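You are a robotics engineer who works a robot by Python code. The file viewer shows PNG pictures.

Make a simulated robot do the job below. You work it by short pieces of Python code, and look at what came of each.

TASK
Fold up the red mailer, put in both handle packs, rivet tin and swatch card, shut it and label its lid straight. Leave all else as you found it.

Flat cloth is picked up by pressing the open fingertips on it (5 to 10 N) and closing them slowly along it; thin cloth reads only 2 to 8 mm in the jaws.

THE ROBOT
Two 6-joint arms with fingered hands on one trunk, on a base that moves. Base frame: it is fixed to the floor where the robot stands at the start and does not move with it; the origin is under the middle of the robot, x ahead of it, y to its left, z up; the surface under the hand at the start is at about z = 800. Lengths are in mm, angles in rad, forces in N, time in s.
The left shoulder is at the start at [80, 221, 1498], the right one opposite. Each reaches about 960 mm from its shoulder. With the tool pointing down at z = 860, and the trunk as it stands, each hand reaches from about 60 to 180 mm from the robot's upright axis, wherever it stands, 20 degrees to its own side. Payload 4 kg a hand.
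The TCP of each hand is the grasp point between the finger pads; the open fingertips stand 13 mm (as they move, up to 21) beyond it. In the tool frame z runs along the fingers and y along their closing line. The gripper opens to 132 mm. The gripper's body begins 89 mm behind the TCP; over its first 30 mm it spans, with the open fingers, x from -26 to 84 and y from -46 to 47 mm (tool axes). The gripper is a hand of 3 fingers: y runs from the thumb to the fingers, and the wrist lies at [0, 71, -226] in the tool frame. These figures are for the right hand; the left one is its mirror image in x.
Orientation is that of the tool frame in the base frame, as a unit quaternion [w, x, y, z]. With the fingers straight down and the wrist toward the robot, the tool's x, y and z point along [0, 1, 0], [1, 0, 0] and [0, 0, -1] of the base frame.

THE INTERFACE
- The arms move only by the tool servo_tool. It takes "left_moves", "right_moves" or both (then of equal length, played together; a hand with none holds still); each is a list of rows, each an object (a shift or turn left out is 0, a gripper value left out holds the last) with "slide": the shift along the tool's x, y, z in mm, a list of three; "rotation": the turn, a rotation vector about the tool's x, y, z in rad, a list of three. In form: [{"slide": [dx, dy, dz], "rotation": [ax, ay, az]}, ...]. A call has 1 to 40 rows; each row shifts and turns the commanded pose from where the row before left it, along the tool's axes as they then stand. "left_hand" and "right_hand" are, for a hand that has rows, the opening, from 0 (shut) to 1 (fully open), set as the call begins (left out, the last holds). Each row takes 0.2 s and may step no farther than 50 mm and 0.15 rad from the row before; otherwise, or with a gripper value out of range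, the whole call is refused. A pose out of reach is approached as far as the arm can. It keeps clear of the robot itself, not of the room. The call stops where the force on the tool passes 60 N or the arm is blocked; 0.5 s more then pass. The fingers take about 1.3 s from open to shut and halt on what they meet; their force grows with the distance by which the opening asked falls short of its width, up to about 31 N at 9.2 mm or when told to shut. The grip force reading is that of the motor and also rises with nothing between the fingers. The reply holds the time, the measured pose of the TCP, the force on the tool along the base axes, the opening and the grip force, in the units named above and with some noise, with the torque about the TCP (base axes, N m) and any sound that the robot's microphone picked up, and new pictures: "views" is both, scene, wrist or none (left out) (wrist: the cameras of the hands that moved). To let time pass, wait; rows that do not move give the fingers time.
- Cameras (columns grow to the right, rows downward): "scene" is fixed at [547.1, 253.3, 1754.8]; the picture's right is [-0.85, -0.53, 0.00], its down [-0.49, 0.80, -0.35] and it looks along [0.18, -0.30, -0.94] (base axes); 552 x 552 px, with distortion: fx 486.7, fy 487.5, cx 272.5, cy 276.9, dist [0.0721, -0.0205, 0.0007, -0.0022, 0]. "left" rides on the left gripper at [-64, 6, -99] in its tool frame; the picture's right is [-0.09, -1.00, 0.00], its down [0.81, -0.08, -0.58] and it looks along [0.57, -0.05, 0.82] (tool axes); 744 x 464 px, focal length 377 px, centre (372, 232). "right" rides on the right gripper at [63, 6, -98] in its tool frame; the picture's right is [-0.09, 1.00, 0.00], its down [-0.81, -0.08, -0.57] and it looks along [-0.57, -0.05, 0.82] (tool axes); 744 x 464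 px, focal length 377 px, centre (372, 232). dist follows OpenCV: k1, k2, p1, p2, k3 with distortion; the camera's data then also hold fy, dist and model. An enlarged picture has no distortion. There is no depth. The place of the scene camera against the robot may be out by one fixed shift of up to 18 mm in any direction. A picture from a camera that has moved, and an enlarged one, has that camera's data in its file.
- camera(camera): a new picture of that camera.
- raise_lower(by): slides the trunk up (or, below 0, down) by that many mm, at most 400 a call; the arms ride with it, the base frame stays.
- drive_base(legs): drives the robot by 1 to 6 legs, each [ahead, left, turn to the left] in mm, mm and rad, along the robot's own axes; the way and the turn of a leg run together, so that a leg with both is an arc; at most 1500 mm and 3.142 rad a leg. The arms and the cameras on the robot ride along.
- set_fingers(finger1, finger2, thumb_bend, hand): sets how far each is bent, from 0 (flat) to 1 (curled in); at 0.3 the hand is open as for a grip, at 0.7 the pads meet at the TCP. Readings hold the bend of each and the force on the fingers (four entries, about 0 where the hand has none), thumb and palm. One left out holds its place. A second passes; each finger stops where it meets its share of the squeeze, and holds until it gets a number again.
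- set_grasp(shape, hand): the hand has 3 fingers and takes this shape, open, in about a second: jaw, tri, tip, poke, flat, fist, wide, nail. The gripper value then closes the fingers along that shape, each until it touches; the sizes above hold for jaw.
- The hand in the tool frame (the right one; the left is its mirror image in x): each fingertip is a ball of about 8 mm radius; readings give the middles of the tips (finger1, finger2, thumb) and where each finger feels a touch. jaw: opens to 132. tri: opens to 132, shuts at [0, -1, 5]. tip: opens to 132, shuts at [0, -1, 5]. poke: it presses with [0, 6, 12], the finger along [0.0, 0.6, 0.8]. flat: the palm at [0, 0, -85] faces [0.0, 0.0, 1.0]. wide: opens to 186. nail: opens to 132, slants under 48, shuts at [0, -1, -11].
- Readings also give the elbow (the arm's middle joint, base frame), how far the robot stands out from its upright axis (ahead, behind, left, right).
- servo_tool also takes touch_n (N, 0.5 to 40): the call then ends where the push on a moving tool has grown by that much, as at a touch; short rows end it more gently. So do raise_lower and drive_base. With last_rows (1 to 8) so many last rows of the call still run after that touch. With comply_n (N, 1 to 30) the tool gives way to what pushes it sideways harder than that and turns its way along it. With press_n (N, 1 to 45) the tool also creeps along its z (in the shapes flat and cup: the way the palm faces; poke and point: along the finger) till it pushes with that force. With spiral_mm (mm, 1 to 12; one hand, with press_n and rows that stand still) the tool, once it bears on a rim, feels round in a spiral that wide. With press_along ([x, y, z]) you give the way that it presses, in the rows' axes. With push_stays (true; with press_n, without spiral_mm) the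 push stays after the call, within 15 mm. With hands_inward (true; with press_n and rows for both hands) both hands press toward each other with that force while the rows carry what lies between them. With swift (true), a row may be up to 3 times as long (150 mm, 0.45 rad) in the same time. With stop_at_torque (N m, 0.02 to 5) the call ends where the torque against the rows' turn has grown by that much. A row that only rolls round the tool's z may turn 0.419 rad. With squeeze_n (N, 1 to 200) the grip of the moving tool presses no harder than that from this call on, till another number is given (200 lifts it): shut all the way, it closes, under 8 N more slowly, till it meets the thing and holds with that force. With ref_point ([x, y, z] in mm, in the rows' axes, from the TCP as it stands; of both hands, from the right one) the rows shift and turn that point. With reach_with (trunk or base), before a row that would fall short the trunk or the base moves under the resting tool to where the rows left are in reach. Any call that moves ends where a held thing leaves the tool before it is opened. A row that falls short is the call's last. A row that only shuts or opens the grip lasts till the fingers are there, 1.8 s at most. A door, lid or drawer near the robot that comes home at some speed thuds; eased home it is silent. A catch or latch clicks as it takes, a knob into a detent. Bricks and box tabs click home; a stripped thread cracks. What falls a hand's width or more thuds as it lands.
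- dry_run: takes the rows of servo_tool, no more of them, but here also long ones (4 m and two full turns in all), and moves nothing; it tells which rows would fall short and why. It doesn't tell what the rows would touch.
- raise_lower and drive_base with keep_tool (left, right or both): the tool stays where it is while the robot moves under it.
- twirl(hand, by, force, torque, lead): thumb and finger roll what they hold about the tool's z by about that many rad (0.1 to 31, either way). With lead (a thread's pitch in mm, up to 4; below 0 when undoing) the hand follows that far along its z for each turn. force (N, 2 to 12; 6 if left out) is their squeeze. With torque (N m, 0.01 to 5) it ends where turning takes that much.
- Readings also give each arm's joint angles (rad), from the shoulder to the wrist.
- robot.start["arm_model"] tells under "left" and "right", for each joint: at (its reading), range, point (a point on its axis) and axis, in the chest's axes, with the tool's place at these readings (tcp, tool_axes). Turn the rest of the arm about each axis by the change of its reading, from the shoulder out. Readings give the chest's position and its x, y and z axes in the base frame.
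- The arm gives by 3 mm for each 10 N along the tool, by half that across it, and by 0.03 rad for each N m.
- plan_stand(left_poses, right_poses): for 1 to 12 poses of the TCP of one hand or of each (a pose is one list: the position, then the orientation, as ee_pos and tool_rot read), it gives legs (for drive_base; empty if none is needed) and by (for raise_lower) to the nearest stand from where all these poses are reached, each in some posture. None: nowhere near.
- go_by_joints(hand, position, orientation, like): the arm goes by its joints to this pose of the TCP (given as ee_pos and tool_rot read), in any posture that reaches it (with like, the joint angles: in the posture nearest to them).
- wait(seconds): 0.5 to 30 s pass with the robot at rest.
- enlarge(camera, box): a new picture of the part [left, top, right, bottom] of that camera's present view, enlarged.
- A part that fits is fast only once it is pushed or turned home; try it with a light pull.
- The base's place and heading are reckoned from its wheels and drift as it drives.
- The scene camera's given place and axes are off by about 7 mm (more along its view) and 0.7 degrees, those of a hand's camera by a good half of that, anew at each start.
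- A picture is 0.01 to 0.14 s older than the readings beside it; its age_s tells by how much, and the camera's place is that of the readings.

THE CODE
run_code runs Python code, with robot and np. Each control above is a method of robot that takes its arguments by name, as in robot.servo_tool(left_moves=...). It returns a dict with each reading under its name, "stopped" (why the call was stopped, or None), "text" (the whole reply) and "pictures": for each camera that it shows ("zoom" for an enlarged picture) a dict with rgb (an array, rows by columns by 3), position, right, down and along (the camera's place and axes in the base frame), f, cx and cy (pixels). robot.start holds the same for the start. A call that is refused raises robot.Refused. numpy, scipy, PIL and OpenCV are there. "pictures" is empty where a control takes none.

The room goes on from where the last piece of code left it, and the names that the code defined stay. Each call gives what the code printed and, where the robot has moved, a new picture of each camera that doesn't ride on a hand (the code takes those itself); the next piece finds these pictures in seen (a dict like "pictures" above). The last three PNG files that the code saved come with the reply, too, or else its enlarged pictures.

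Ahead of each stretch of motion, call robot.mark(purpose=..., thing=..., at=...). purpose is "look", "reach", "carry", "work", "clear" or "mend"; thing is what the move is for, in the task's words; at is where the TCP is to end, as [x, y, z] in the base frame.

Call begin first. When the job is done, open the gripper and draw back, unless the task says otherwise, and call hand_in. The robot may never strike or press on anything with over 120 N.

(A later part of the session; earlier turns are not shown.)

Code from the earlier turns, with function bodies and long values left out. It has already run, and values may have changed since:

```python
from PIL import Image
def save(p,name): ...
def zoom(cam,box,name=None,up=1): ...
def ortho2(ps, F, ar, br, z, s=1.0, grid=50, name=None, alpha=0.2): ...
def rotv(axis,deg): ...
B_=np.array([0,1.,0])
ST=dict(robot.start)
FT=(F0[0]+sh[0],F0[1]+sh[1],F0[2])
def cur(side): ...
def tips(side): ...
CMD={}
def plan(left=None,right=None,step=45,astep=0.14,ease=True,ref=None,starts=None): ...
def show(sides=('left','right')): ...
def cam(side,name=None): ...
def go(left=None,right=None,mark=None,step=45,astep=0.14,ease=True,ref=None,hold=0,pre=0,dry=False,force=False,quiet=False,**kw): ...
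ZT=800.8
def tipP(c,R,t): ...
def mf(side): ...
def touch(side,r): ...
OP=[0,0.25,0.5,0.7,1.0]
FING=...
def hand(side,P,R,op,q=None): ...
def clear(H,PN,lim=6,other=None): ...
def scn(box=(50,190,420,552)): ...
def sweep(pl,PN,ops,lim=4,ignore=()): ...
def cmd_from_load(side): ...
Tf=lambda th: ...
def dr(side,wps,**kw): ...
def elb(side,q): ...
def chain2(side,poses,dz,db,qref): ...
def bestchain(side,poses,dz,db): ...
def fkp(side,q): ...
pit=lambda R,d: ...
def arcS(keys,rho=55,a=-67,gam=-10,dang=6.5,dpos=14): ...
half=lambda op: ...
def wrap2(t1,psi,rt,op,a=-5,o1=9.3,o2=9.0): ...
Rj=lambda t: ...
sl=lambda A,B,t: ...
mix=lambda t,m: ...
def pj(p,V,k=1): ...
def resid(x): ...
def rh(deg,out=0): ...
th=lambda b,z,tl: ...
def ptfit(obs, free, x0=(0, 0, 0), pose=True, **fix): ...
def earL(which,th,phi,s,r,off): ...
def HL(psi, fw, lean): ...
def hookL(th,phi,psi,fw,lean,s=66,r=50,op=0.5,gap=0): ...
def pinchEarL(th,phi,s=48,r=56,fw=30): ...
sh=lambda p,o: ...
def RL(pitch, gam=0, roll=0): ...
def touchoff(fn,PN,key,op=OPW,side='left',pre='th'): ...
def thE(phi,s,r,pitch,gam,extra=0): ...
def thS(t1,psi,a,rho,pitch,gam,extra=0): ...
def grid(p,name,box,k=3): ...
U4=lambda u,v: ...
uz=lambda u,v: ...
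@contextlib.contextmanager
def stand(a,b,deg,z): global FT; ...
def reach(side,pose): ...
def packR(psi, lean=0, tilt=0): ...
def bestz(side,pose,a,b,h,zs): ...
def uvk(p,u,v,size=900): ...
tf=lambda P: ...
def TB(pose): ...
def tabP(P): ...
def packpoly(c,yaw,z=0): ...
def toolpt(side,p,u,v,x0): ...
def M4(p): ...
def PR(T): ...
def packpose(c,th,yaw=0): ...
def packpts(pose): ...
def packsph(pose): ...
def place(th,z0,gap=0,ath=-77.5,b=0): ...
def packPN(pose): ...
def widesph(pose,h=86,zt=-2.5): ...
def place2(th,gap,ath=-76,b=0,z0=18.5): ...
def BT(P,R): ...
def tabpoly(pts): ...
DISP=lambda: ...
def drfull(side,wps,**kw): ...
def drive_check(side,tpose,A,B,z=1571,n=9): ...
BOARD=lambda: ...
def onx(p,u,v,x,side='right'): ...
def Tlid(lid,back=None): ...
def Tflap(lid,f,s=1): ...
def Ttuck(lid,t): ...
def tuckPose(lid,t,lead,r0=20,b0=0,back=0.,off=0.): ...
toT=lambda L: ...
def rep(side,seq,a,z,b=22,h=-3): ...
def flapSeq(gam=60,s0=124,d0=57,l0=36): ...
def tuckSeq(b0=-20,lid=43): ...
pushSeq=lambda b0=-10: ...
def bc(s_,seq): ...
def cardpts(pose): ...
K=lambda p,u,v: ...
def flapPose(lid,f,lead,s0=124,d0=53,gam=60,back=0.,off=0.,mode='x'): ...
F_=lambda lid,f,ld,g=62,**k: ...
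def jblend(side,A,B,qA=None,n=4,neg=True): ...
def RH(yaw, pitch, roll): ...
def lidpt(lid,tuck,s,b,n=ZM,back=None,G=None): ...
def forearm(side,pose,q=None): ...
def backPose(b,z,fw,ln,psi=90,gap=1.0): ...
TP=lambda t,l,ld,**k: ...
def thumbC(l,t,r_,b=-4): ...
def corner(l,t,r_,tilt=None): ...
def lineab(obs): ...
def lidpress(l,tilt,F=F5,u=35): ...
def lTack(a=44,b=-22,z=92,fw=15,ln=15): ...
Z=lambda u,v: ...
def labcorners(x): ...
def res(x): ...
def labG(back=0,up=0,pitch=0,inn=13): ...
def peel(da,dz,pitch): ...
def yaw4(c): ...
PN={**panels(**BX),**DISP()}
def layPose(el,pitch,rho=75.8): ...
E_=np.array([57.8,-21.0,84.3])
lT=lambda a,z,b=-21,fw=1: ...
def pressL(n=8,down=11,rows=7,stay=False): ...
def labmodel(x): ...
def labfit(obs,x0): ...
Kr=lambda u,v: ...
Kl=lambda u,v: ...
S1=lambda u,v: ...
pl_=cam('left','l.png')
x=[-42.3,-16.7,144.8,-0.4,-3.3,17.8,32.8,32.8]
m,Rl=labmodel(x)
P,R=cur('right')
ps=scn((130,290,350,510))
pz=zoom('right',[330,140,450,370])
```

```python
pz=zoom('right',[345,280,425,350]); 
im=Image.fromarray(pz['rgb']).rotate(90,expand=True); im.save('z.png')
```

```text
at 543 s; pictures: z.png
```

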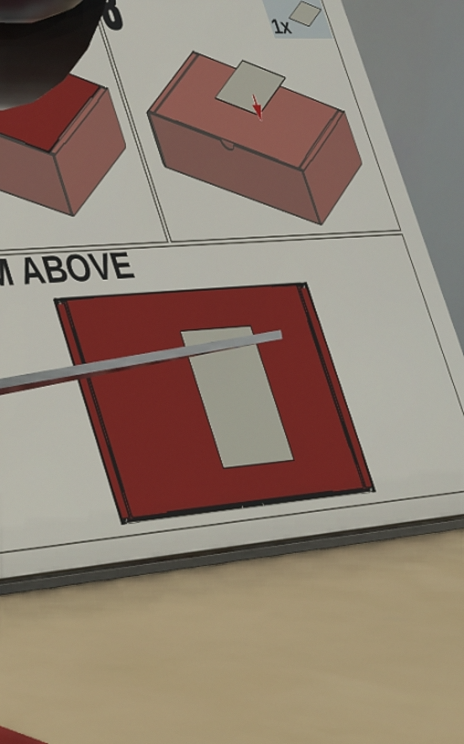

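```python
H1=np.array([1.4,-7.9,28.1]); FAR=np.array([-0.5,-37.7,98.9]); YAWH=0.6; ROLLH=3.0
def layPose(el,pitch,rho=75.8): return tipP(E_+[0,0,-0.8]+rho*np.array([-np.cos(np.radians(el)),0,np.sin(np.radians(el))]),RH(YAWH,pitch,ROLLH),H1)
A0=tipP(E_+[0,0,-0.3],RH(YAWH,11,ROLLH),FAR)
WR=[A0,layPose(22,20),layPose(13,30),layPose(7.5,35),layPose(4,39)]
for p in WR: print(p[0].round(1))
print(OP); print(FING.round(1))
WL=[lT(39,103)]
print(drfull('right',WR)); print(drfull('left',WL))
pl=plan(WL,WR,step=8,astep=0.06); print(len(pl['left'][1]), sweep(pl,PN,{'left':1,'right':0},12))
for a,fw in ((39,1),(27,3),(15,6),(10,6)):
    Hl=hand('left',*lT(a,89,fw=fw),1)
    print(a,[(op,clear(hand('right',*WR[-1],op),PN,6,other=Hl)) for op in (0,0.15,0.3)])
```

```text
[-32.1 -23.4 139.9]
[-36.2 -23.1 128.9]
[-36.5 -23.  121.4]
[-35.9 -23.  115.9]
[-34.7 -23.  112.5]
[0, 0.25, 0.5, 0.7, 1.0]
[[[ 36. -46.]
  [ 24. -14.]
  [  8.   5.]]

 [[ 46. -47.]
  [ 38. -15.]
  [ 24.   5.]]

 [[ 53. -49.]
  [ 50. -17.]
  [ 41.   4.]]

 [[ 56. -51.]
  [ 60. -17.]
  [ 54.   5.]]

 [[ 52. -50.]
  [ 64. -18.]
  [ 74.   5.]]]
('OK', 0.1, 0.57, 'elb', 227, 'q2min', np.float64(-0.04))
('OK', 0.0, 0.57, 'elb', 365, 'q2min', np.float64(0.73))
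11 {'r:thD-lid': (10.2, 11)}
39 [(0, {}), (0.15, {'thD-lid': 4.0, 'thT-lid': 4.9, 'f2T~f2M': 29.1}), (0.3, {'thM-front': 5.8, 'thM-lid': 1.4, 'thD-lid': -2.3, 'thT-lid': -2.6, 'thM-tuck': 3.1, 'f2T~f2M': 22.6})]
27 [(0, {'f2D~f2M': 22.4}), (0.15, {'thD-lid': 4.0, 'thT-lid': 4.9, 'f2T~f2M': 16.1}), (0.3, {'thM-front': 5.8, 'thM-lid': 1.4, 'thD-lid': -2.3, 'thT-lid': -2.6, 'thM-tuck': 3.1, 'f2T~f2M': 9.5})]
15 [(0, {'f2D~f2M': 7.9}), (0.15, {'thD-lid': 4.0, 'thT-lid': 4.9, 'f2D~f2M': 2.2}), (0.3, {'thM-front': 5.8, 'thM-lid': 1.4, 'thD-lid': -2.3, 'thT-lid': -2.6, 'thM-tuck': 3.1, 'f2D~f2M': -3.8})]
10 [(0, {'f2D~f2M': 3.2}), (0.15, {'thD-lid': 4.0, 'thT-lid': 4.9, 'f2D~f2M': -2.4}), (0.3, {'thM-front': 5.8, 'thM-lid': 1.4, 'thD-lid': -2.3, 'thT-lid': -2.6, 'thM-tuck': 3.1, 'f2D~f2M': -8.1})]
at 543 s; pictures: scene
```

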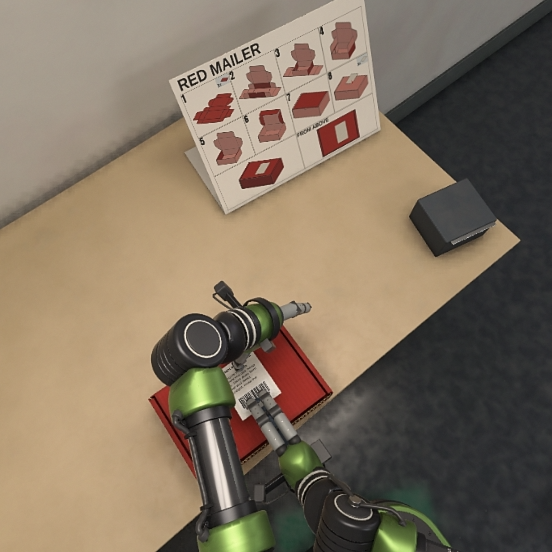

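```python
WL=[lT(36,122,fw=2),lT(21,104,fw=2)]
pl=plan(WL,WR,step=8,astep=0.06); print(len(pl['left'][1]), sweep(pl,PN,{'left':1,'right':0},8))
r=go(WL,WR,mark=('carry','label','right'),step=8,astep=0.06,hold=2)
print(touch('right',r),mf('right'))
pl_=cam('left','l.png'); pr_=cam('right','r.png')
o=ortho2([pl_],FT,(-100,105),(-150,40),ZT+84.3,s=4.5,grid=25,name='o.png')
```

```text
11 {'l:f2D~f2T': (28.7, 8), 'r:f2T~f2D': (28.7, 8), 'l:f2D~f1T': (21.6, 10), 'r:f1T~f2D': (21.6, 10), 'l:f2M~f2D': (19.5, 11), 'r:f2D~f2M': (19.5, 11)}
  left err [-0.3 -0.   0.5] [ 0.1  0.1 -0.4]
  right err [-0.2  2.1 -0.3] [ 0.  -0.2 -0.2]
left: P[ 20.5 -92.  126. ] z[ 0.03 -0.22 -0.97] y[ 0.01  0.97 -0.22] F[-0.6  0.7  0.6] w132.0 gf0.1 ff[0.0, 0.0, 0.1, 0.0, 0.0, 0.0] tips[[33.5, -21.3, 103.4], [9.5, -21.1, 102.9], [20.4, -165.9, 138.7]]
right: P[-34.9 -20.9 112.2] z[ 0.78  0.01 -0.63] y[ 0.63 -0.05  0.78] F[-0.3 -1.   0.1] w2.9 gf8.0 ff[2.6, 2.2, 0.1, 0.0, 4.5, 0.1] tips[[-29.6, -8.8, 111.1], [-30.3, -33.4, 111.7], [-40.4, -20.9, 103.1]]
[([-34.1, -9.3, 106.8], [-4.5, -0.5, -4.4]), ([-34.9, -32.1, 107.1], [-4.7, 1.3, -4.7]), ([-34.5, -21.0, 106.9], [5.9, -0.1, 3.8])] [-0.46 -1.06  0.12]
at 545 s; pictures: scene, l.png, r.png, o.png
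```

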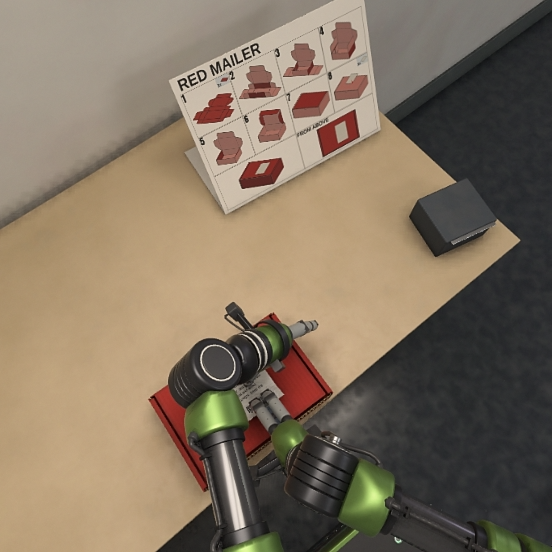

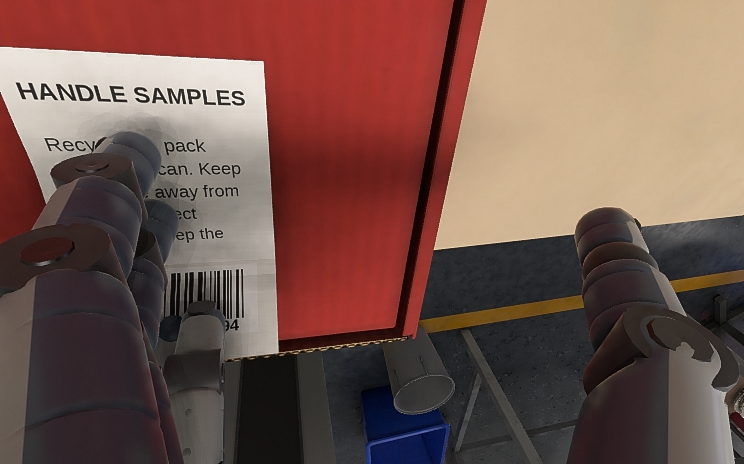

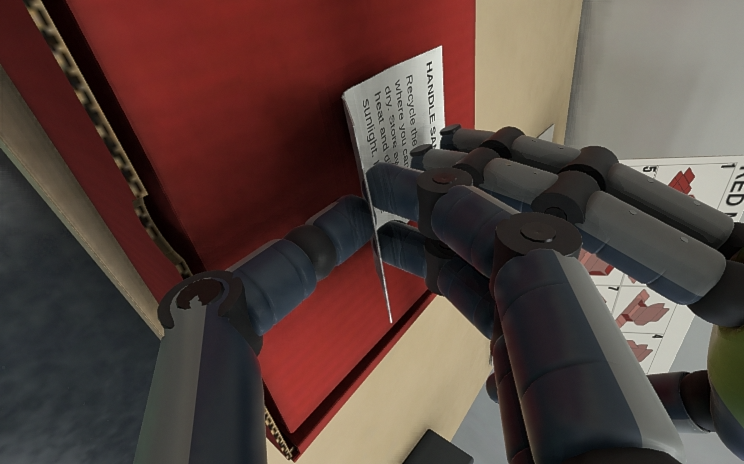

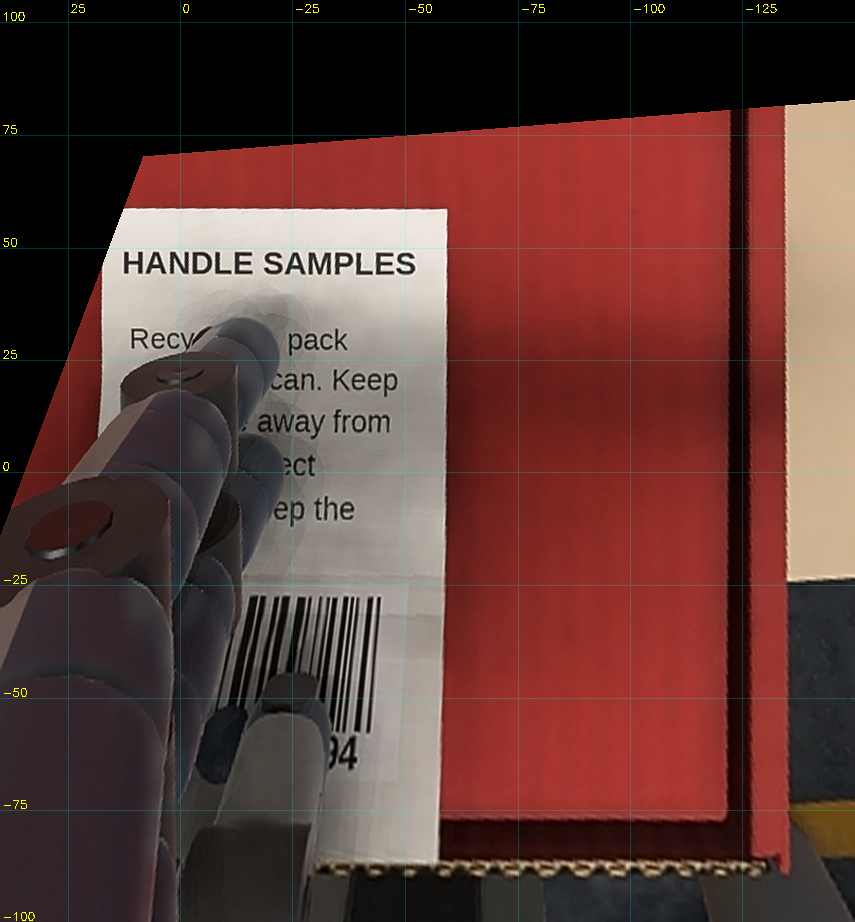

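```python
r=pressL(n=22,down=13,rows=8,stay=True); show(['right']); print(touch('right',r))
pl_=cam('left','l.png'); pr_=cam('right','r.png')
o=ortho2([pl_],FT,(-100,105),(-150,40),ZT+82,s=4.5,grid=25,name='o.png')
```

```text
left: P[ 22.1 -93.1 107.7] z[ 0.03 -0.18 -0.98] y[-0.01  0.98 -0.19] F[-3.  -4.3 22.5] w132.0 gf0.2 ff[0.4, 22.1, 0.1, 0.0, 0.0, 0.1] tips[[32.9, -20.0, 89.0], [8.7, -20.0, 88.1], [23.7, -167.5, 117.5]]
[([32.8, -20.3, 82.2], [-0.1, -0.4, -6.9]), ([5.0, -15.1, 81.0], [-3.7, 4.9, -7.2]), None] [-3.59 -3.96 20.57]
right: P[-34.5 -21.2 111.7] z[ 0.78  0.01 -0.63] y[ 0.63 -0.05  0.78] F[ 2.8 -0.5 -3.8] w0.6 gf8.5 ff[2.8, 1.6, 0.0, 0.0, 4.9, 0.0] tips[[-29.8, -8.9, 111.2], [-28.9, -33.0, 110.3], [-40.8, -20.7, 100.6]]
[([-34.9, -9.2, 108.0], [-5.1, -0.3, -3.2]), ([-34.1, -32.8, 107.0], [-5.2, 0.2, -3.3]), ([-33.8, -21.6, 104.5], [7.0, -0.9, 3.9])]
at 548 s; pictures: scene, l.png, r.png, o.png
```

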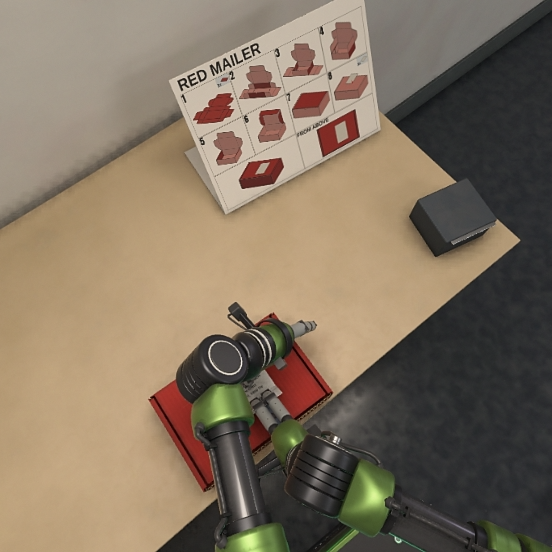

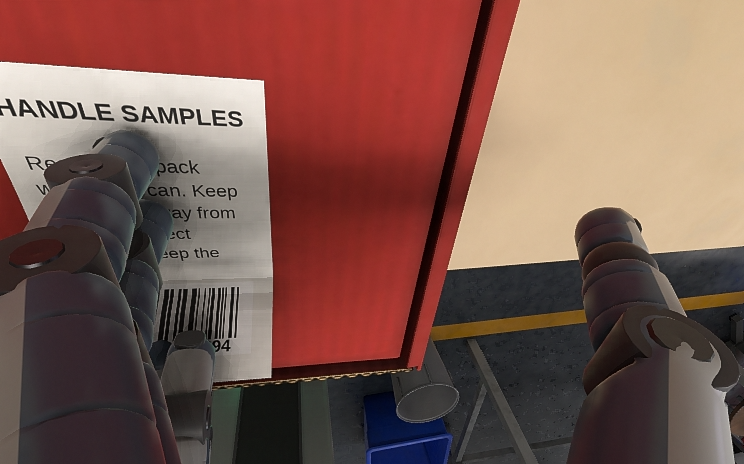

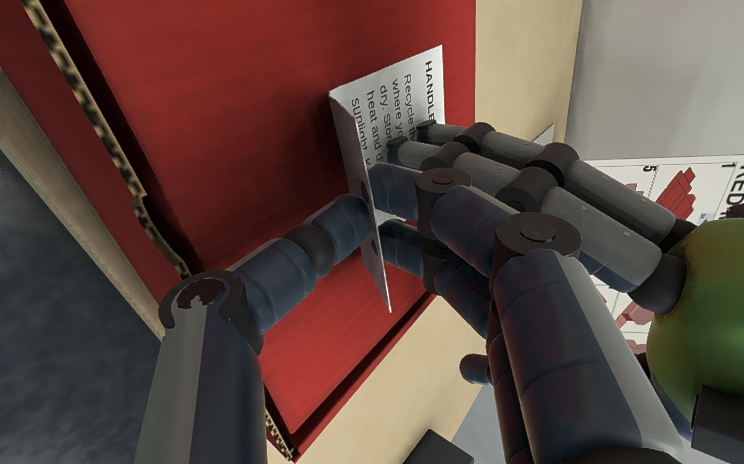

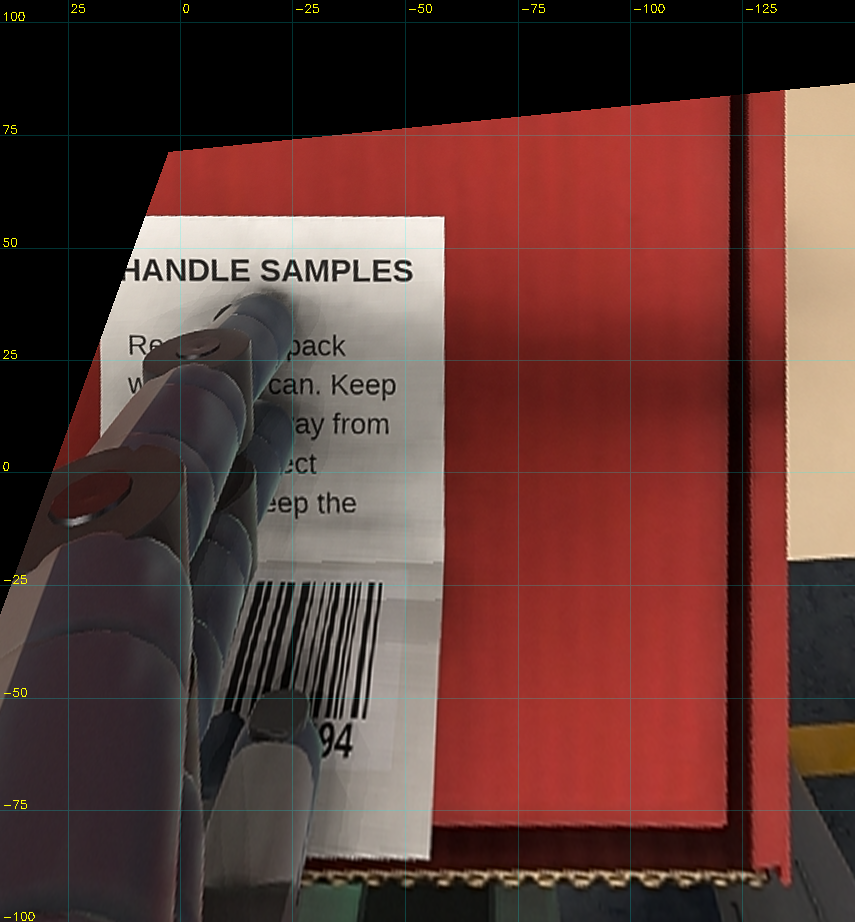

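```python
P0,R0=CMD['right']
r=go(right=[(P0+[-3,0,0.5],R0)],mark=('clear','label','right'),step=1.5,ease=False,hold=2,right_hand=0.14)
print(touch('right',r),mf('right')); show(['left'])
pl_=cam('left','l.png'); pr_=cam('right','r.png')
```

```text
right err [-1.1  2.2  0.5] [-0.1 -0.2 -0.1]
right: P[-38.8 -20.8 113.5] z[ 0.78  0.01 -0.63] y[ 0.63 -0.05  0.78] F[ 1.4 -1.  -0.1] w24.7 gf0.0 ff[0.0, 0.0, 0.0, 0.1, 0.7, 0.0] tips[[-24.3, -9.3, 124.3], [-23.9, -33.5, 123.2], [-51.3, -20.0, 91.3]]
[None, None, ([-47.3, -19.7, 98.7], [4.0, 0.3, 7.4])] [ 1.12 -1.57 -0.76]
left: P[ 23.3 -93.4 106.6] z[ 0.03 -0.18 -0.98] y[-0.01  0.98 -0.19] F[-2.6 -1.6 22.2] w131.8 gf0.0 ff[0.8, 20.8, 0.0, 0.0, 0.1, 0.0] tips[[34.5, -22.0, 88.6], [11.2, -21.2, 87.8], [24.7, -167.8, 116.4]]
at 550 s; pictures: scene, l.png, r.png
```

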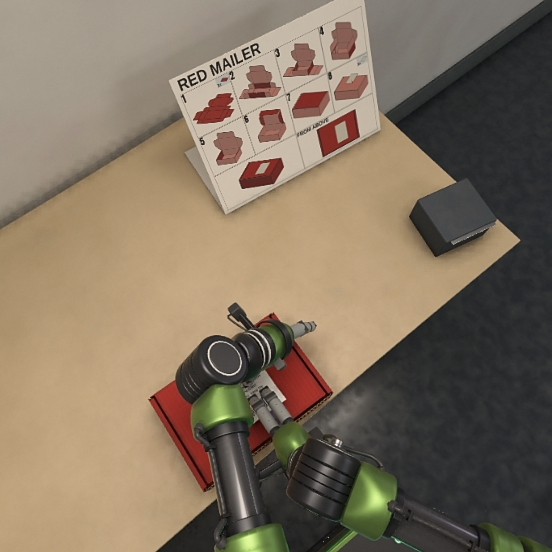

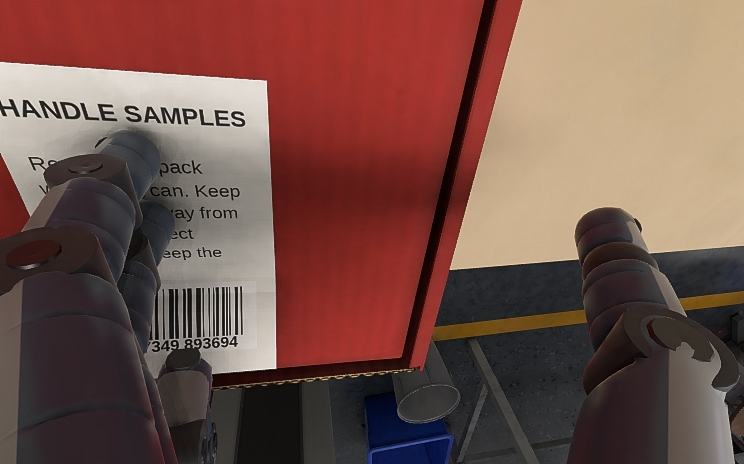

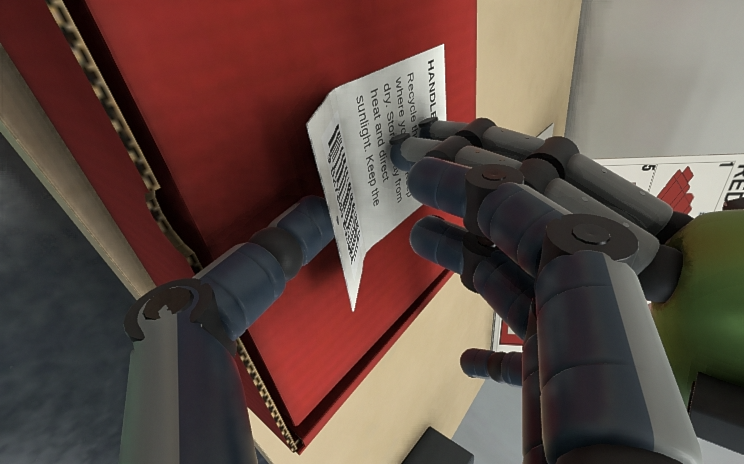

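```python
P0,R0=CMD['right']
r=go(right=[(P0+[-16,0,4],R0)],mark=('clear','label','right'),step=1.5,ease=False,hold=2,touch_n=5)
print(touch('right',r),mf('right')); show(['left'])
pl_=cam('left','l.png'); pr_=cam('right','r.png')
```

```text
right err [11.5  2.  -1.4] [-0.1 -0.2 -0.3]
 >> ["stopped in row 6 (right hand): the force on the tool changed by as much as was asked; the commanded pose now lies on the row's line, as far along as the tool got"]
right: P[-42.2 -21.  115.6] z[ 0.78  0.   -0.63] y[ 0.63 -0.05  0.78] F[-0.4 -1.1 -1.1] w22.1 gf0.0 ff[0.0, 0.0, 0.0, 0.0, 0.4, 0.0] tips[[-27.6, -9.6, 126.4], [-27.3, -33.7, 125.3], [-52.0, -20.2, 95.4]]
[None, None, ([-47.8, -20.6, 102.7], [4.2, -0.4, 7.3])] [ 1.12 -1.57 -0.76]
left: P[ 23.3 -93.2 106.8] z[ 0.03 -0.18 -0.98] y[-0.01  0.98 -0.18] F[-2.6 -1.7 20.8] w131.7 gf0.1 ff[0.3, 21.6, 0.0, 0.0, 0.0, 0.1] tips[[34.6, -21.8, 88.8], [11.3, -21.0, 88.0], [24.5, -167.6, 116.6]]
at 552 s; pictures: scene, l.png, r.png
```

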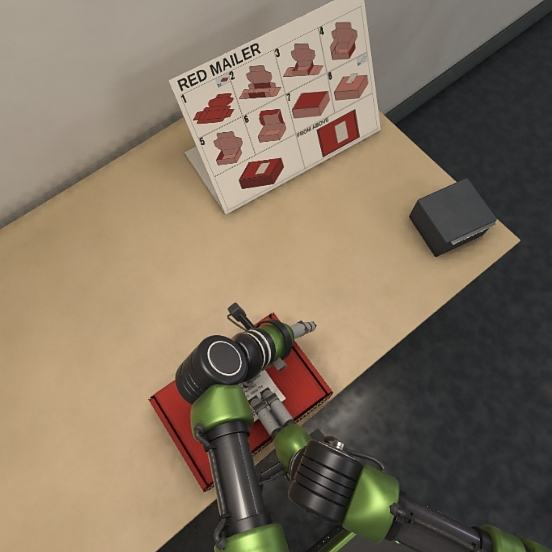

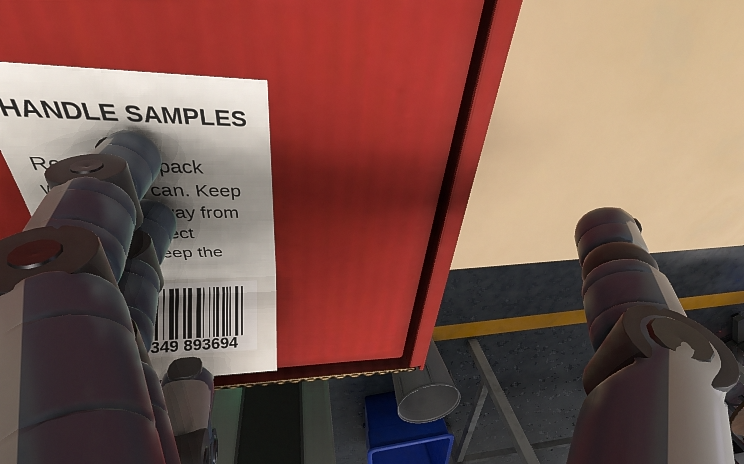

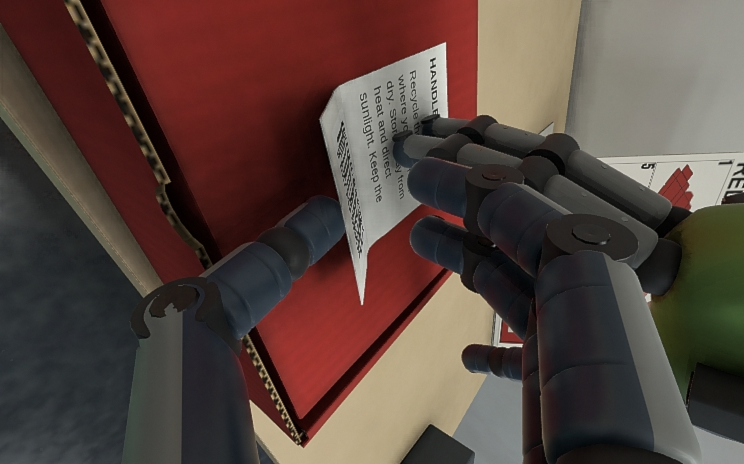

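```python
P0,R0=cur('right'); th=np.array(ST['right_fingertips'][2]); T0=P0+R0@th; print(T0,th)
W1=tipP(T0+[-3.2,0,-2.0],rotv(B_,9)@R0,th); W2=tipP(T0+[-12,0,-1.5],rotv(B_,15)@R0,th)
pl=plan(None,[W1,W2],step=2.2,astep=0.04,ease=False); print(len(pl['right'][1]),sweep(pl,PN,{'right':0.17},8)); print(drfull('right',[W1,W2]))
```

```text
[-52.02  -20.217  95.413] [ -0.3 -21.9   5. ]
8 {'r:thD-lid': (5.3, 3), 'r:thT-lid': (4.5, 5), 'r:f2T~f2M': (17.8, 1), 'r:f2D~f2M': (15.3, 5)}
('OK', 0.0, 0.3, 'elb', 238, 'q2min', np.float64(0.17))
at 552 s; pictures: scene
```

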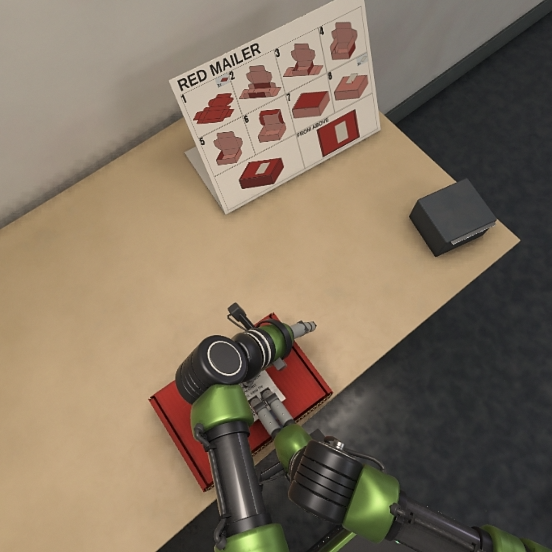

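```python
r=go(right=[W1,W2],mark=('clear','label','right'),step=2.2,astep=0.04,ease=False,hold=2,touch_n=10)
print(touch('right',r),mf('right')); show(['left'])
pl_=cam('left','l.png'); pr_=cam('right','r.png')
```

```text
right err [-0.2 -0.1 -1.4] [0.2 0.1 0.2]
right: P[-49.5 -21.  109.5] z[ 0.59  0.01 -0.81] y[ 0.81 -0.05  0.59] F[-0.4  0.1  0.5] w19.0 gf0.1 ff[0.0, 0.0, 0.1, 0.1, 0.1, 0.0] tips[[-32.7, -9.6, 116.2], [-32.5, -33.8, 114.9], [-61.4, -20.1, 95.8]]
[] [-0.07 -0.22 -0.32]
left: P[ 23.3 -93.4 107. ] z[ 0.03 -0.18 -0.98] y[-0.01  0.98 -0.18] F[-2.7 -2.2 22.2] w131.9 gf0.0 ff[2.1, 20.2, 0.1, 0.0, 0.1, 0.1] tips[[35.2, -21.1, 88.3], [10.6, -22.5, 87.3], [24.6, -167.8, 116.8]]
at 555 s; pictures: scene, l.png, r.png
```

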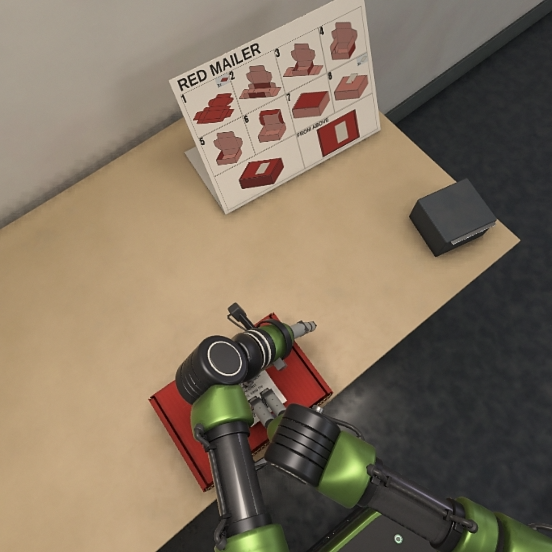

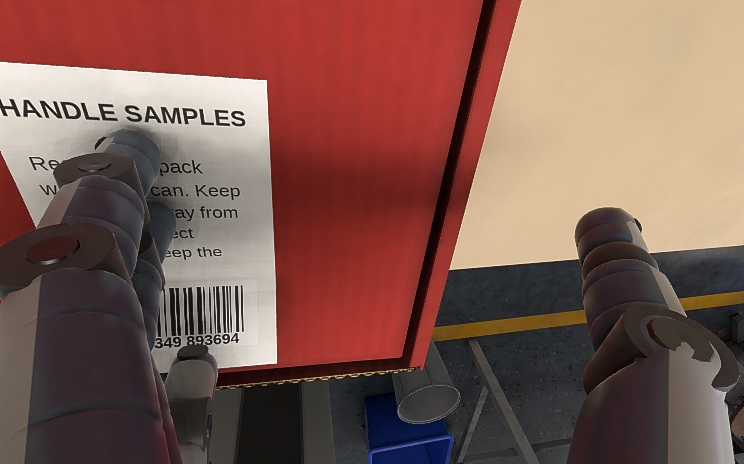

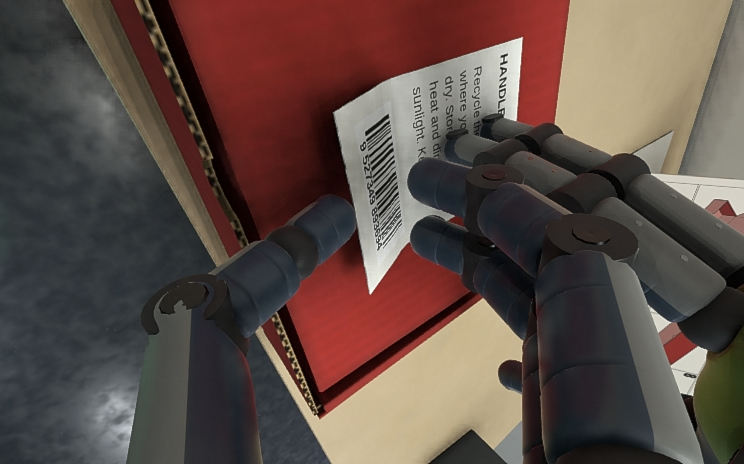

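```python
P0,R0=CMD['right']
r=go(right=[(P0+[-16,0,5],R0)],mark=('clear','label','right'),step=4,ease=False,touch_n=4)
print(touch('right',r)); show(['left'])
pl_=cam('left','l.png'); pr_=cam('right','r.png')
```

```text
right err [ 0.7 -0.1 -2. ] [0.2 0.1 0.2]
right: P[-64.6 -21.1 113.9] z[ 0.59  0.01 -0.81] y[ 0.81 -0.05  0.59] F[ 0.5 -0.6  0.3] w19.0 gf0.1 ff[0.0, 0.0, 0.1, 0.1, 0.0, 0.0] tips[[-47.8, -9.7, 120.6], [-47.6, -33.8, 119.3], [-76.5, -20.1, 100.2]]
[]
left: P[ 23.  -92.8 108.5] z[ 0.04 -0.18 -0.98] y[-0.01  0.98 -0.18] F[-3.  -1.8 21.1] w130.5 gf0.1 ff[4.1, 16.9, 0.0, 0.0, 0.0, 0.0] tips[[34.0, -20.5, 90.8], [9.9, -21.2, 90.5], [24.2, -167.2, 118.3]]
at 556 s; pictures: scene, l.png, r.png
```

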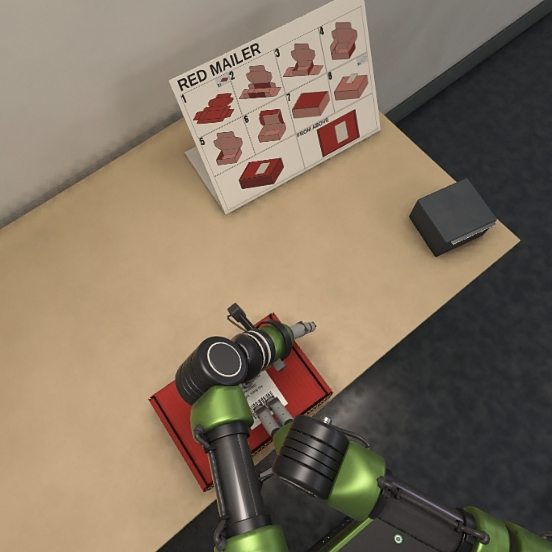

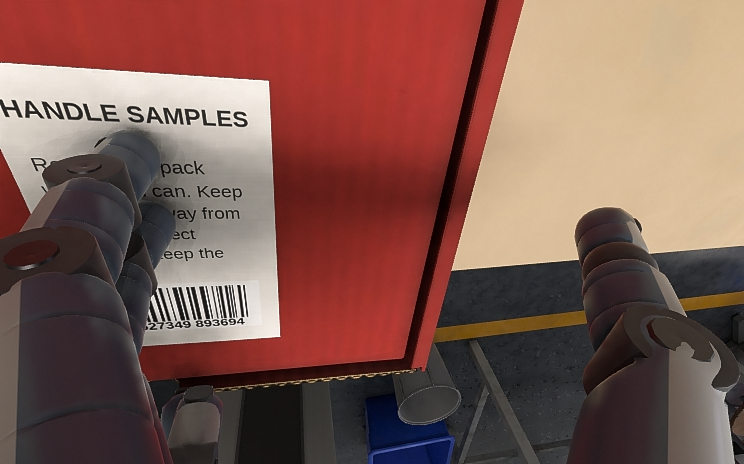

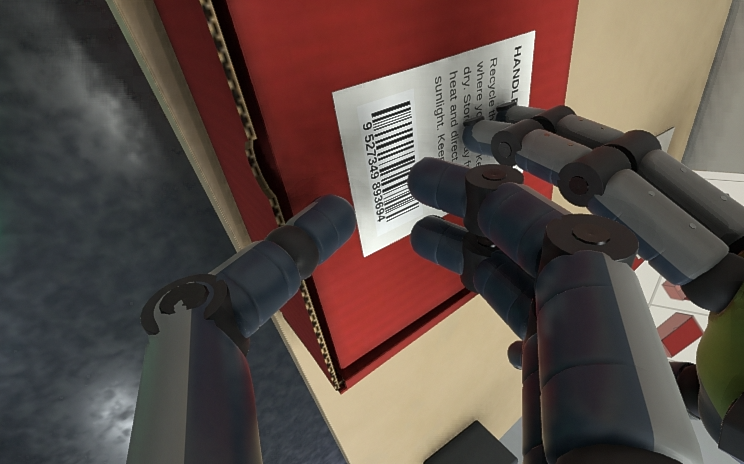

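```python
cmd_from_load('left'); print(CMD['left'][0],cur('left')[0])
P0,R0=CMD['right']
WR=[(P0+[-14,-4,22],R0),(np.array([-135.,-85,185]),RH(8,52,3))]
WL=[lT(23,97,fw=1.5),lT(30,99,fw=1),lT(37,97,fw=0.5)]
pl=plan(WL,WR,step=35); print(len(pl['left'][1]),sweep(pl,PN,{'left':1,'right':0.15},8)); print(drfull('right',WR),drfull('left',WL))
print([np.round(p[0]+p[1]@[0,74,5],1).tolist() for p in pl['left'][1]])
WR2=[(np.array([-175.,-190,230]),RH(15,50,0))]
print(drfull('right',WR+WR2), drfull('left',WL+[lT(30,99),lT(-31,99),lT(-38,96)]))
```

```text
[ 23.532 -93.095 102.312] [ 22.973 -92.793 108.5  ]
5 {'l:f1D-lid': (3.0, 1), 'l:f1T-lid': (-2.7, 1), 'l:f2D-lid': (2.1, 1), 'l:f2T-lid': (-3.6, 1)}
('OK', 0.0, 0.05, 'elb', 231, 'q2min', np.float64(-0.07)) ('OK', 0.2, 0.51, 'elb', 370, 'q2min', np.float64(0.75))
[[22.8, -21.1, 87.6], [22.8, -20.9, 94.2], [26.0, -21.0, 98.5], [33.8, -21.0, 98.4], [37.0, -21.0, 97.0]]
('right hand would fall short: row 7 (row 7: joint 5 at its end (1 is at the shoulder); short by 19.0 mm and 0.0', 23.0, 0.0, 'elb', 225, 'q2min', np.float64(-0.23)) ('OK', 0.0, 0.68, 'elb', 297, 'q2min', np.float64(0.42))
at 556 s; pictures: scene
```

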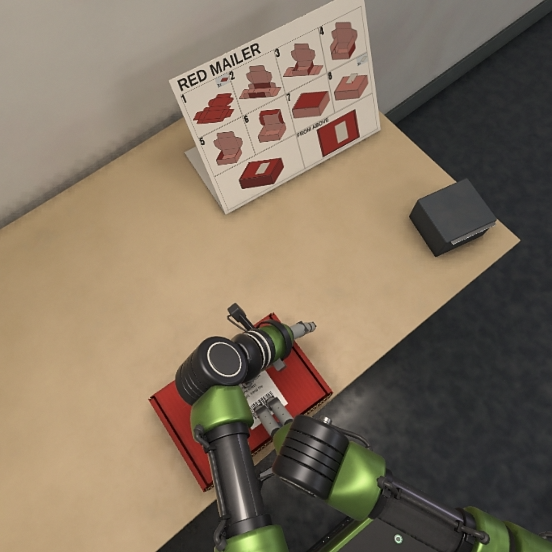

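```python
print(ST['right_joint angles'],[ (j['range']) for j in robot.start['arm_model']['right']['joints']] if 'joints' in robot.start['arm_model']['right'] else robot.start['arm_model']['right'])
CMD['left']=(CMD['left'][0],HL(90,2,13))
P0,R0=CMD['right']
for yaw,pit,rol in ((8,40,3),(20,45,3),(20,45,-20),(20,45,20),(-10,45,3),(25,30,0),(10,30,20)):
    W=[(P0+[-14,-4,22],R0),(np.array([-135.,-95,190]),RH(yaw,pit,rol))]
    W2=[(np.array([-165.,-200,240]),RH(yaw,pit,rol))]
    print(yaw,pit,rol,drfull('right',W),drfull('right',W+W2))
```

```text
[-0.483, 0.168, 0.0, 1.524, 0.065, -1.733, 0.539] {'at': [0.20298, 0.73217, 0.0, 0.61244, -0.14416, -2.02563, -0.22044], 'range': [[-1.8675, 1.8675], [-1.15192, 2.16421], [0.0, 0.0], [0.03491, 2.56563], [-2.86234, 2.86234], [-2.00713, 2.00713], [-3.00197, 3.00197]], 'point': [[73.6, -220.1, 104.2], [74.0, -220.1, 0.5], [148.0, -235.3, -82.8], [348.2, -276.5, -251.8], [444.5, -296.3, -313.0], [666.7, -342.0, -364.2], [622.1, -342.0, -418.2]], 'axis': [[0.004, -0.0005, -1.0], [-0.2016, -0.9795, -0.0003], [0.0, 0.0, 0.0], [-0.2016, -0.9795, -0.0003], [0.9554, -0.1965, -0.2204], [-0.1685, -0.9758, 0.1397], [-0.6376, -0.0002, -0.7704]], 'slides': [False, False, False, False, False, False, False], 'tcp': [597.6, -342.0, -590.3], 'tool_axes': [[0.0001, 1.0, -0.0004], [1.0, -0.0001, 0.0068], [0.0068, -0.0004, -1.0]]}
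8 40 3 ('OK', 0.1, 0.21, 'elb', 229, 'q2min', np.float64(-0.2)) ('OK', 0.1, 0.18, 'elb', 225, 'q2min', np.float64(-0.32))
20 45 3 ('OK', 0.0, 0.16, 'elb', 231, 'q2min', np.float64(-0.15)) ('OK', 0.1, 0.03, 'elb', 220, 'q2min', np.float64(-0.24))
20 45 -20 ('OK', 0.0, 0.12, 'elb', 229, 'q2min', np.float64(-0.16)) ('OK', 0.0, 0.15, 'elb', 225, 'q2min', np.float64(-0.28))
20 45 20 ('OK', 0.1, 0.19, 'elb', 232, 'q2min', np.float64(-0.16)) ('OK', 4.2, 0.0, 'elb', 217, 'q2min', np.float64(-0.23))
-10 45 3 ('OK', 0.0, 0.17, 'elb', 229, 'q2min', np.float64(-0.11)) ('OK', 0.0, 0.05, 'elb', 229, 'q2min', np.float64(-0.24))
25 30 0 ('OK', 0.1, 0.22, 'elb', 230, 'q2min', np.float64(-0.3)) ('OK', 0.1, 0.21, 'elb', 207, 'q2min', np.float64(-0.39))
10 30 20 ('OK', 0.1, 0.21, 'elb', 230, 'q2min', np.float64(-0.32)) ('OK', 0.1, 0.21, 'elb', 216, 'q2min', np.float64(-0.43))
at 556 s; pictures: scene
```

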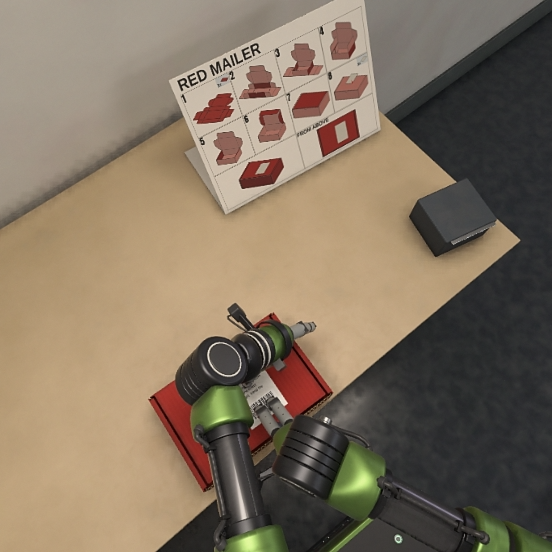

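```python
WR=[(P0+[-14,-4,22],R0),(np.array([-125.,-100,190]),RH(8,40,3))]
WL=[lT(23,97,fw=1.5),lT(30,99,fw=1),lT(37,97,fw=0.5)]
r=go(WL,WR,mark=('clear','label','right'),step=35)
print(tips('left').round(1))
zt=tips('left')[:2,2].min()
r=pressL(n=20,down=float(zt-88.5),rows=5)
pl_=cam('left','l.png'); pr_=cam('right','r.png')
```

```text
left err [-1.8  0.5 -4.9] [-0.1 -0.1 -0.1]
  right err [-0.4 -1.9 -2. ] [ 0.2 -0.2 -0. ]
left: P[ 35.2 -91.5 113.6] z[ 0.01 -0.23 -0.97] y[ 0.    0.97 -0.23] F[ 0.1  0.2 -0.4] w131.9 gf0.0 ff[0.0, 0.0, 0.1, 0.0, 0.0, 0.0] tips[[47.8, -20.7, 91.1], [24.0, -20.7, 90.6], [35.3, -165.3, 126.6]]
right: P[-125.4 -101.9  188. ] z[ 0.76  0.11 -0.64] y[0.64 0.03 0.77] F[-0.6 -0.  -0.2] w19.0 gf0.0 ff[0.0, 0.1, 0.0, 0.1, 0.1, 0.0] tips[[-112.3, -88.7, 198.6], [-108.7, -112.6, 197.4], [-133.6, -102.0, 171.8]]
[[  47.8  -20.7   91.1]
 [  24.   -20.7   90.6]
 [  35.3 -165.3  126.6]]
left: P[ 36.5 -92.1 108.7] z[ 0.02 -0.18 -0.98] y[-0.    0.98 -0.18] F[-3.8 -3.2 21.3] w131.9 gf0.2 ff[14.0, 7.1, 0.0, 0.0, 0.0, 0.0] tips[[48.1, -19.3, 90.2], [24.1, -19.3, 89.3], [37.2, -166.5, 118.5]]
[([49.4, -13.5, 82.6], [1.3, 5.8, -7.6]), ([26.7, -14.9, 82.9], [2.6, 4.4, -6.5]), None] [-3.79 -2.96 18.95]
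at 560 s; pictures: scene, l.png, r.png
```

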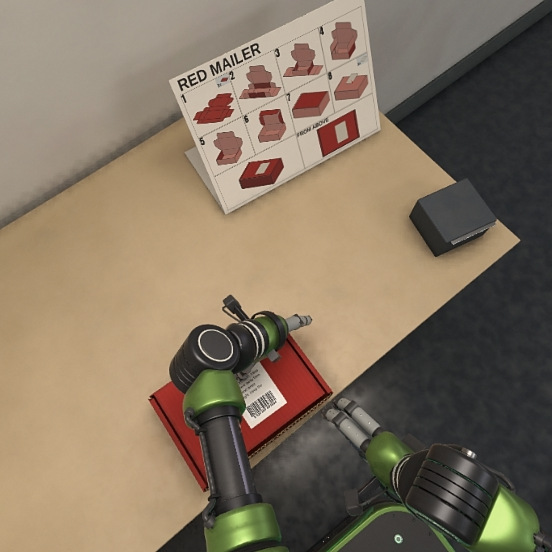

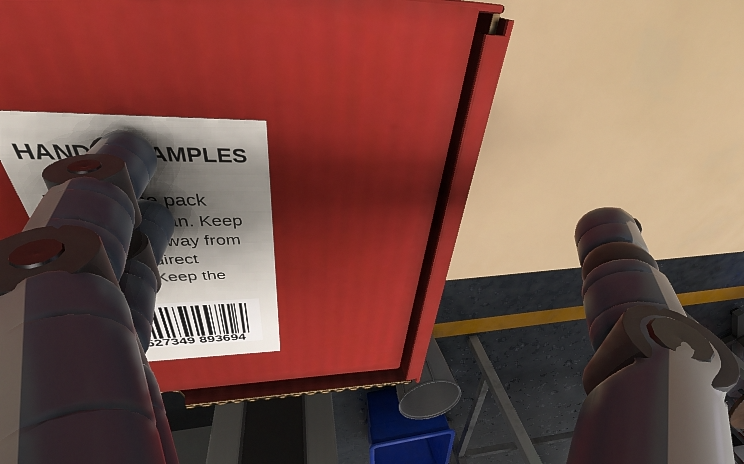

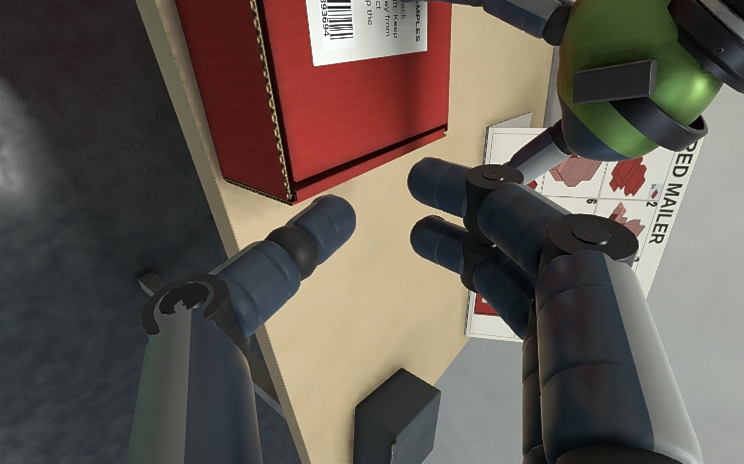

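```python
cmd_from_load('left'); CMD['left']=(CMD['left'][0]+[-1.5,0.5,-4.5],HL(90,0.5,13))
WL=[lT(36,98,fw=0.5),lT(26,102,fw=0.5),lT(-28,102,fw=0.5),lT(-39,96,fw=0.5)]
WR=[(np.array([-150.,-205,235]),RH(8,38,3))]
pl=plan(WL,WR,step=20); print(len(pl['left'][1]),sweep(pl,PN,{'left':1,'right':1},8)); print(drfull('right',WR),drfull('left',WL))
print([np.round(p[0]+p[1]@[0,74,5],1).tolist() for p in pl['left'][1]])
c=sweep(pl,PN,{'left':1,'right':1},8)
assert not any('~' in k and v[0]<15 for k,v in c.items())
r=go(WL,WR,mark=('reach','label','left'),step=20,right_hand=1.0)
zt=tips('left')[:2,2].min()
r=pressL(n=20,down=float(zt-88),rows=6)
pl_=cam('left','l.png'); pr_=cam('right','r.png')
```

```text
7 {'l:f1D-lid': (0.8, 1), 'l:f1T-lid': (-5.0, 1), 'l:f2D-lid': (0.5, 1), 'l:f2T-lid': (-5.2, 1)}
('OK', 0.0, 0.23, 'elb', 222, 'q2min', np.float64(-0.3)) ('OK', 0.1, 0.48, 'elb', 299, 'q2min', np.float64(0.43))
[[35.9, -20.9, 85.6], [32.8, -21.0, 100.5], [16.5, -21.0, 102.0], [-0.1, -21.0, 102.0], [-16.7, -21.0, 102.0], [-32.9, -21.0, 100.3], [-39.0, -21.0, 96.0]]
  left err [-1.1  0.6  1.6] [-0.1 -0.2 -0.2]
  right err [-0.1 -0.7 -3. ] [0.3 0.1 0.2]
left: P[-40.1 -91.3 119.1] z[ 0.01 -0.23 -0.97] y[ 0.01  0.97 -0.23] F[ 1.1  0.2 -0.5] w131.9 gf0.0 ff[0.1, 0.0, 0.0, 0.1, 0.0, 0.0] tips[[-27.5, -20.3, 96.6], [-50.8, -20.4, 97.1], [-40.1, -165.2, 132.1]]
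right: P[-150.1 -205.7  232. ] z[ 0.78  0.12 -0.62] y[0.62 0.03 0.79] F[-1.   0.3  0.6] w131.6 gf0.1 ff[0.0, 0.0, 0.0, 0.0, 0.0, 0.0] tips[[-101.9, -190.4, 288.2], [-98.9, -215.1, 287.2], [-192.6, -207.7, 170.8]]
left: P[-38.6 -92.2 104.6] z[ 0.01 -0.19 -0.98] y[-0.01  0.98 -0.19] F[-1.9 -3.8 20.1] w131.8 gf0.1 ff[10.8, 8.7, 0.1, 0.0, 0.1, 0.0] tips[[-26.7, -18.6, 85.1], [-50.0, -20.7, 85.1], [-37.7, -166.5, 115.0]]
[([-24.1, -14.8, 79.2], [2.6, 3.9, -5.9]), ([-46.3, -15.2, 77.6], [3.8, 5.5, -7.5]), None] [-2.03 -3.67 19.4 ]
at 564 s; pictures: scene, l.png, r.png
```

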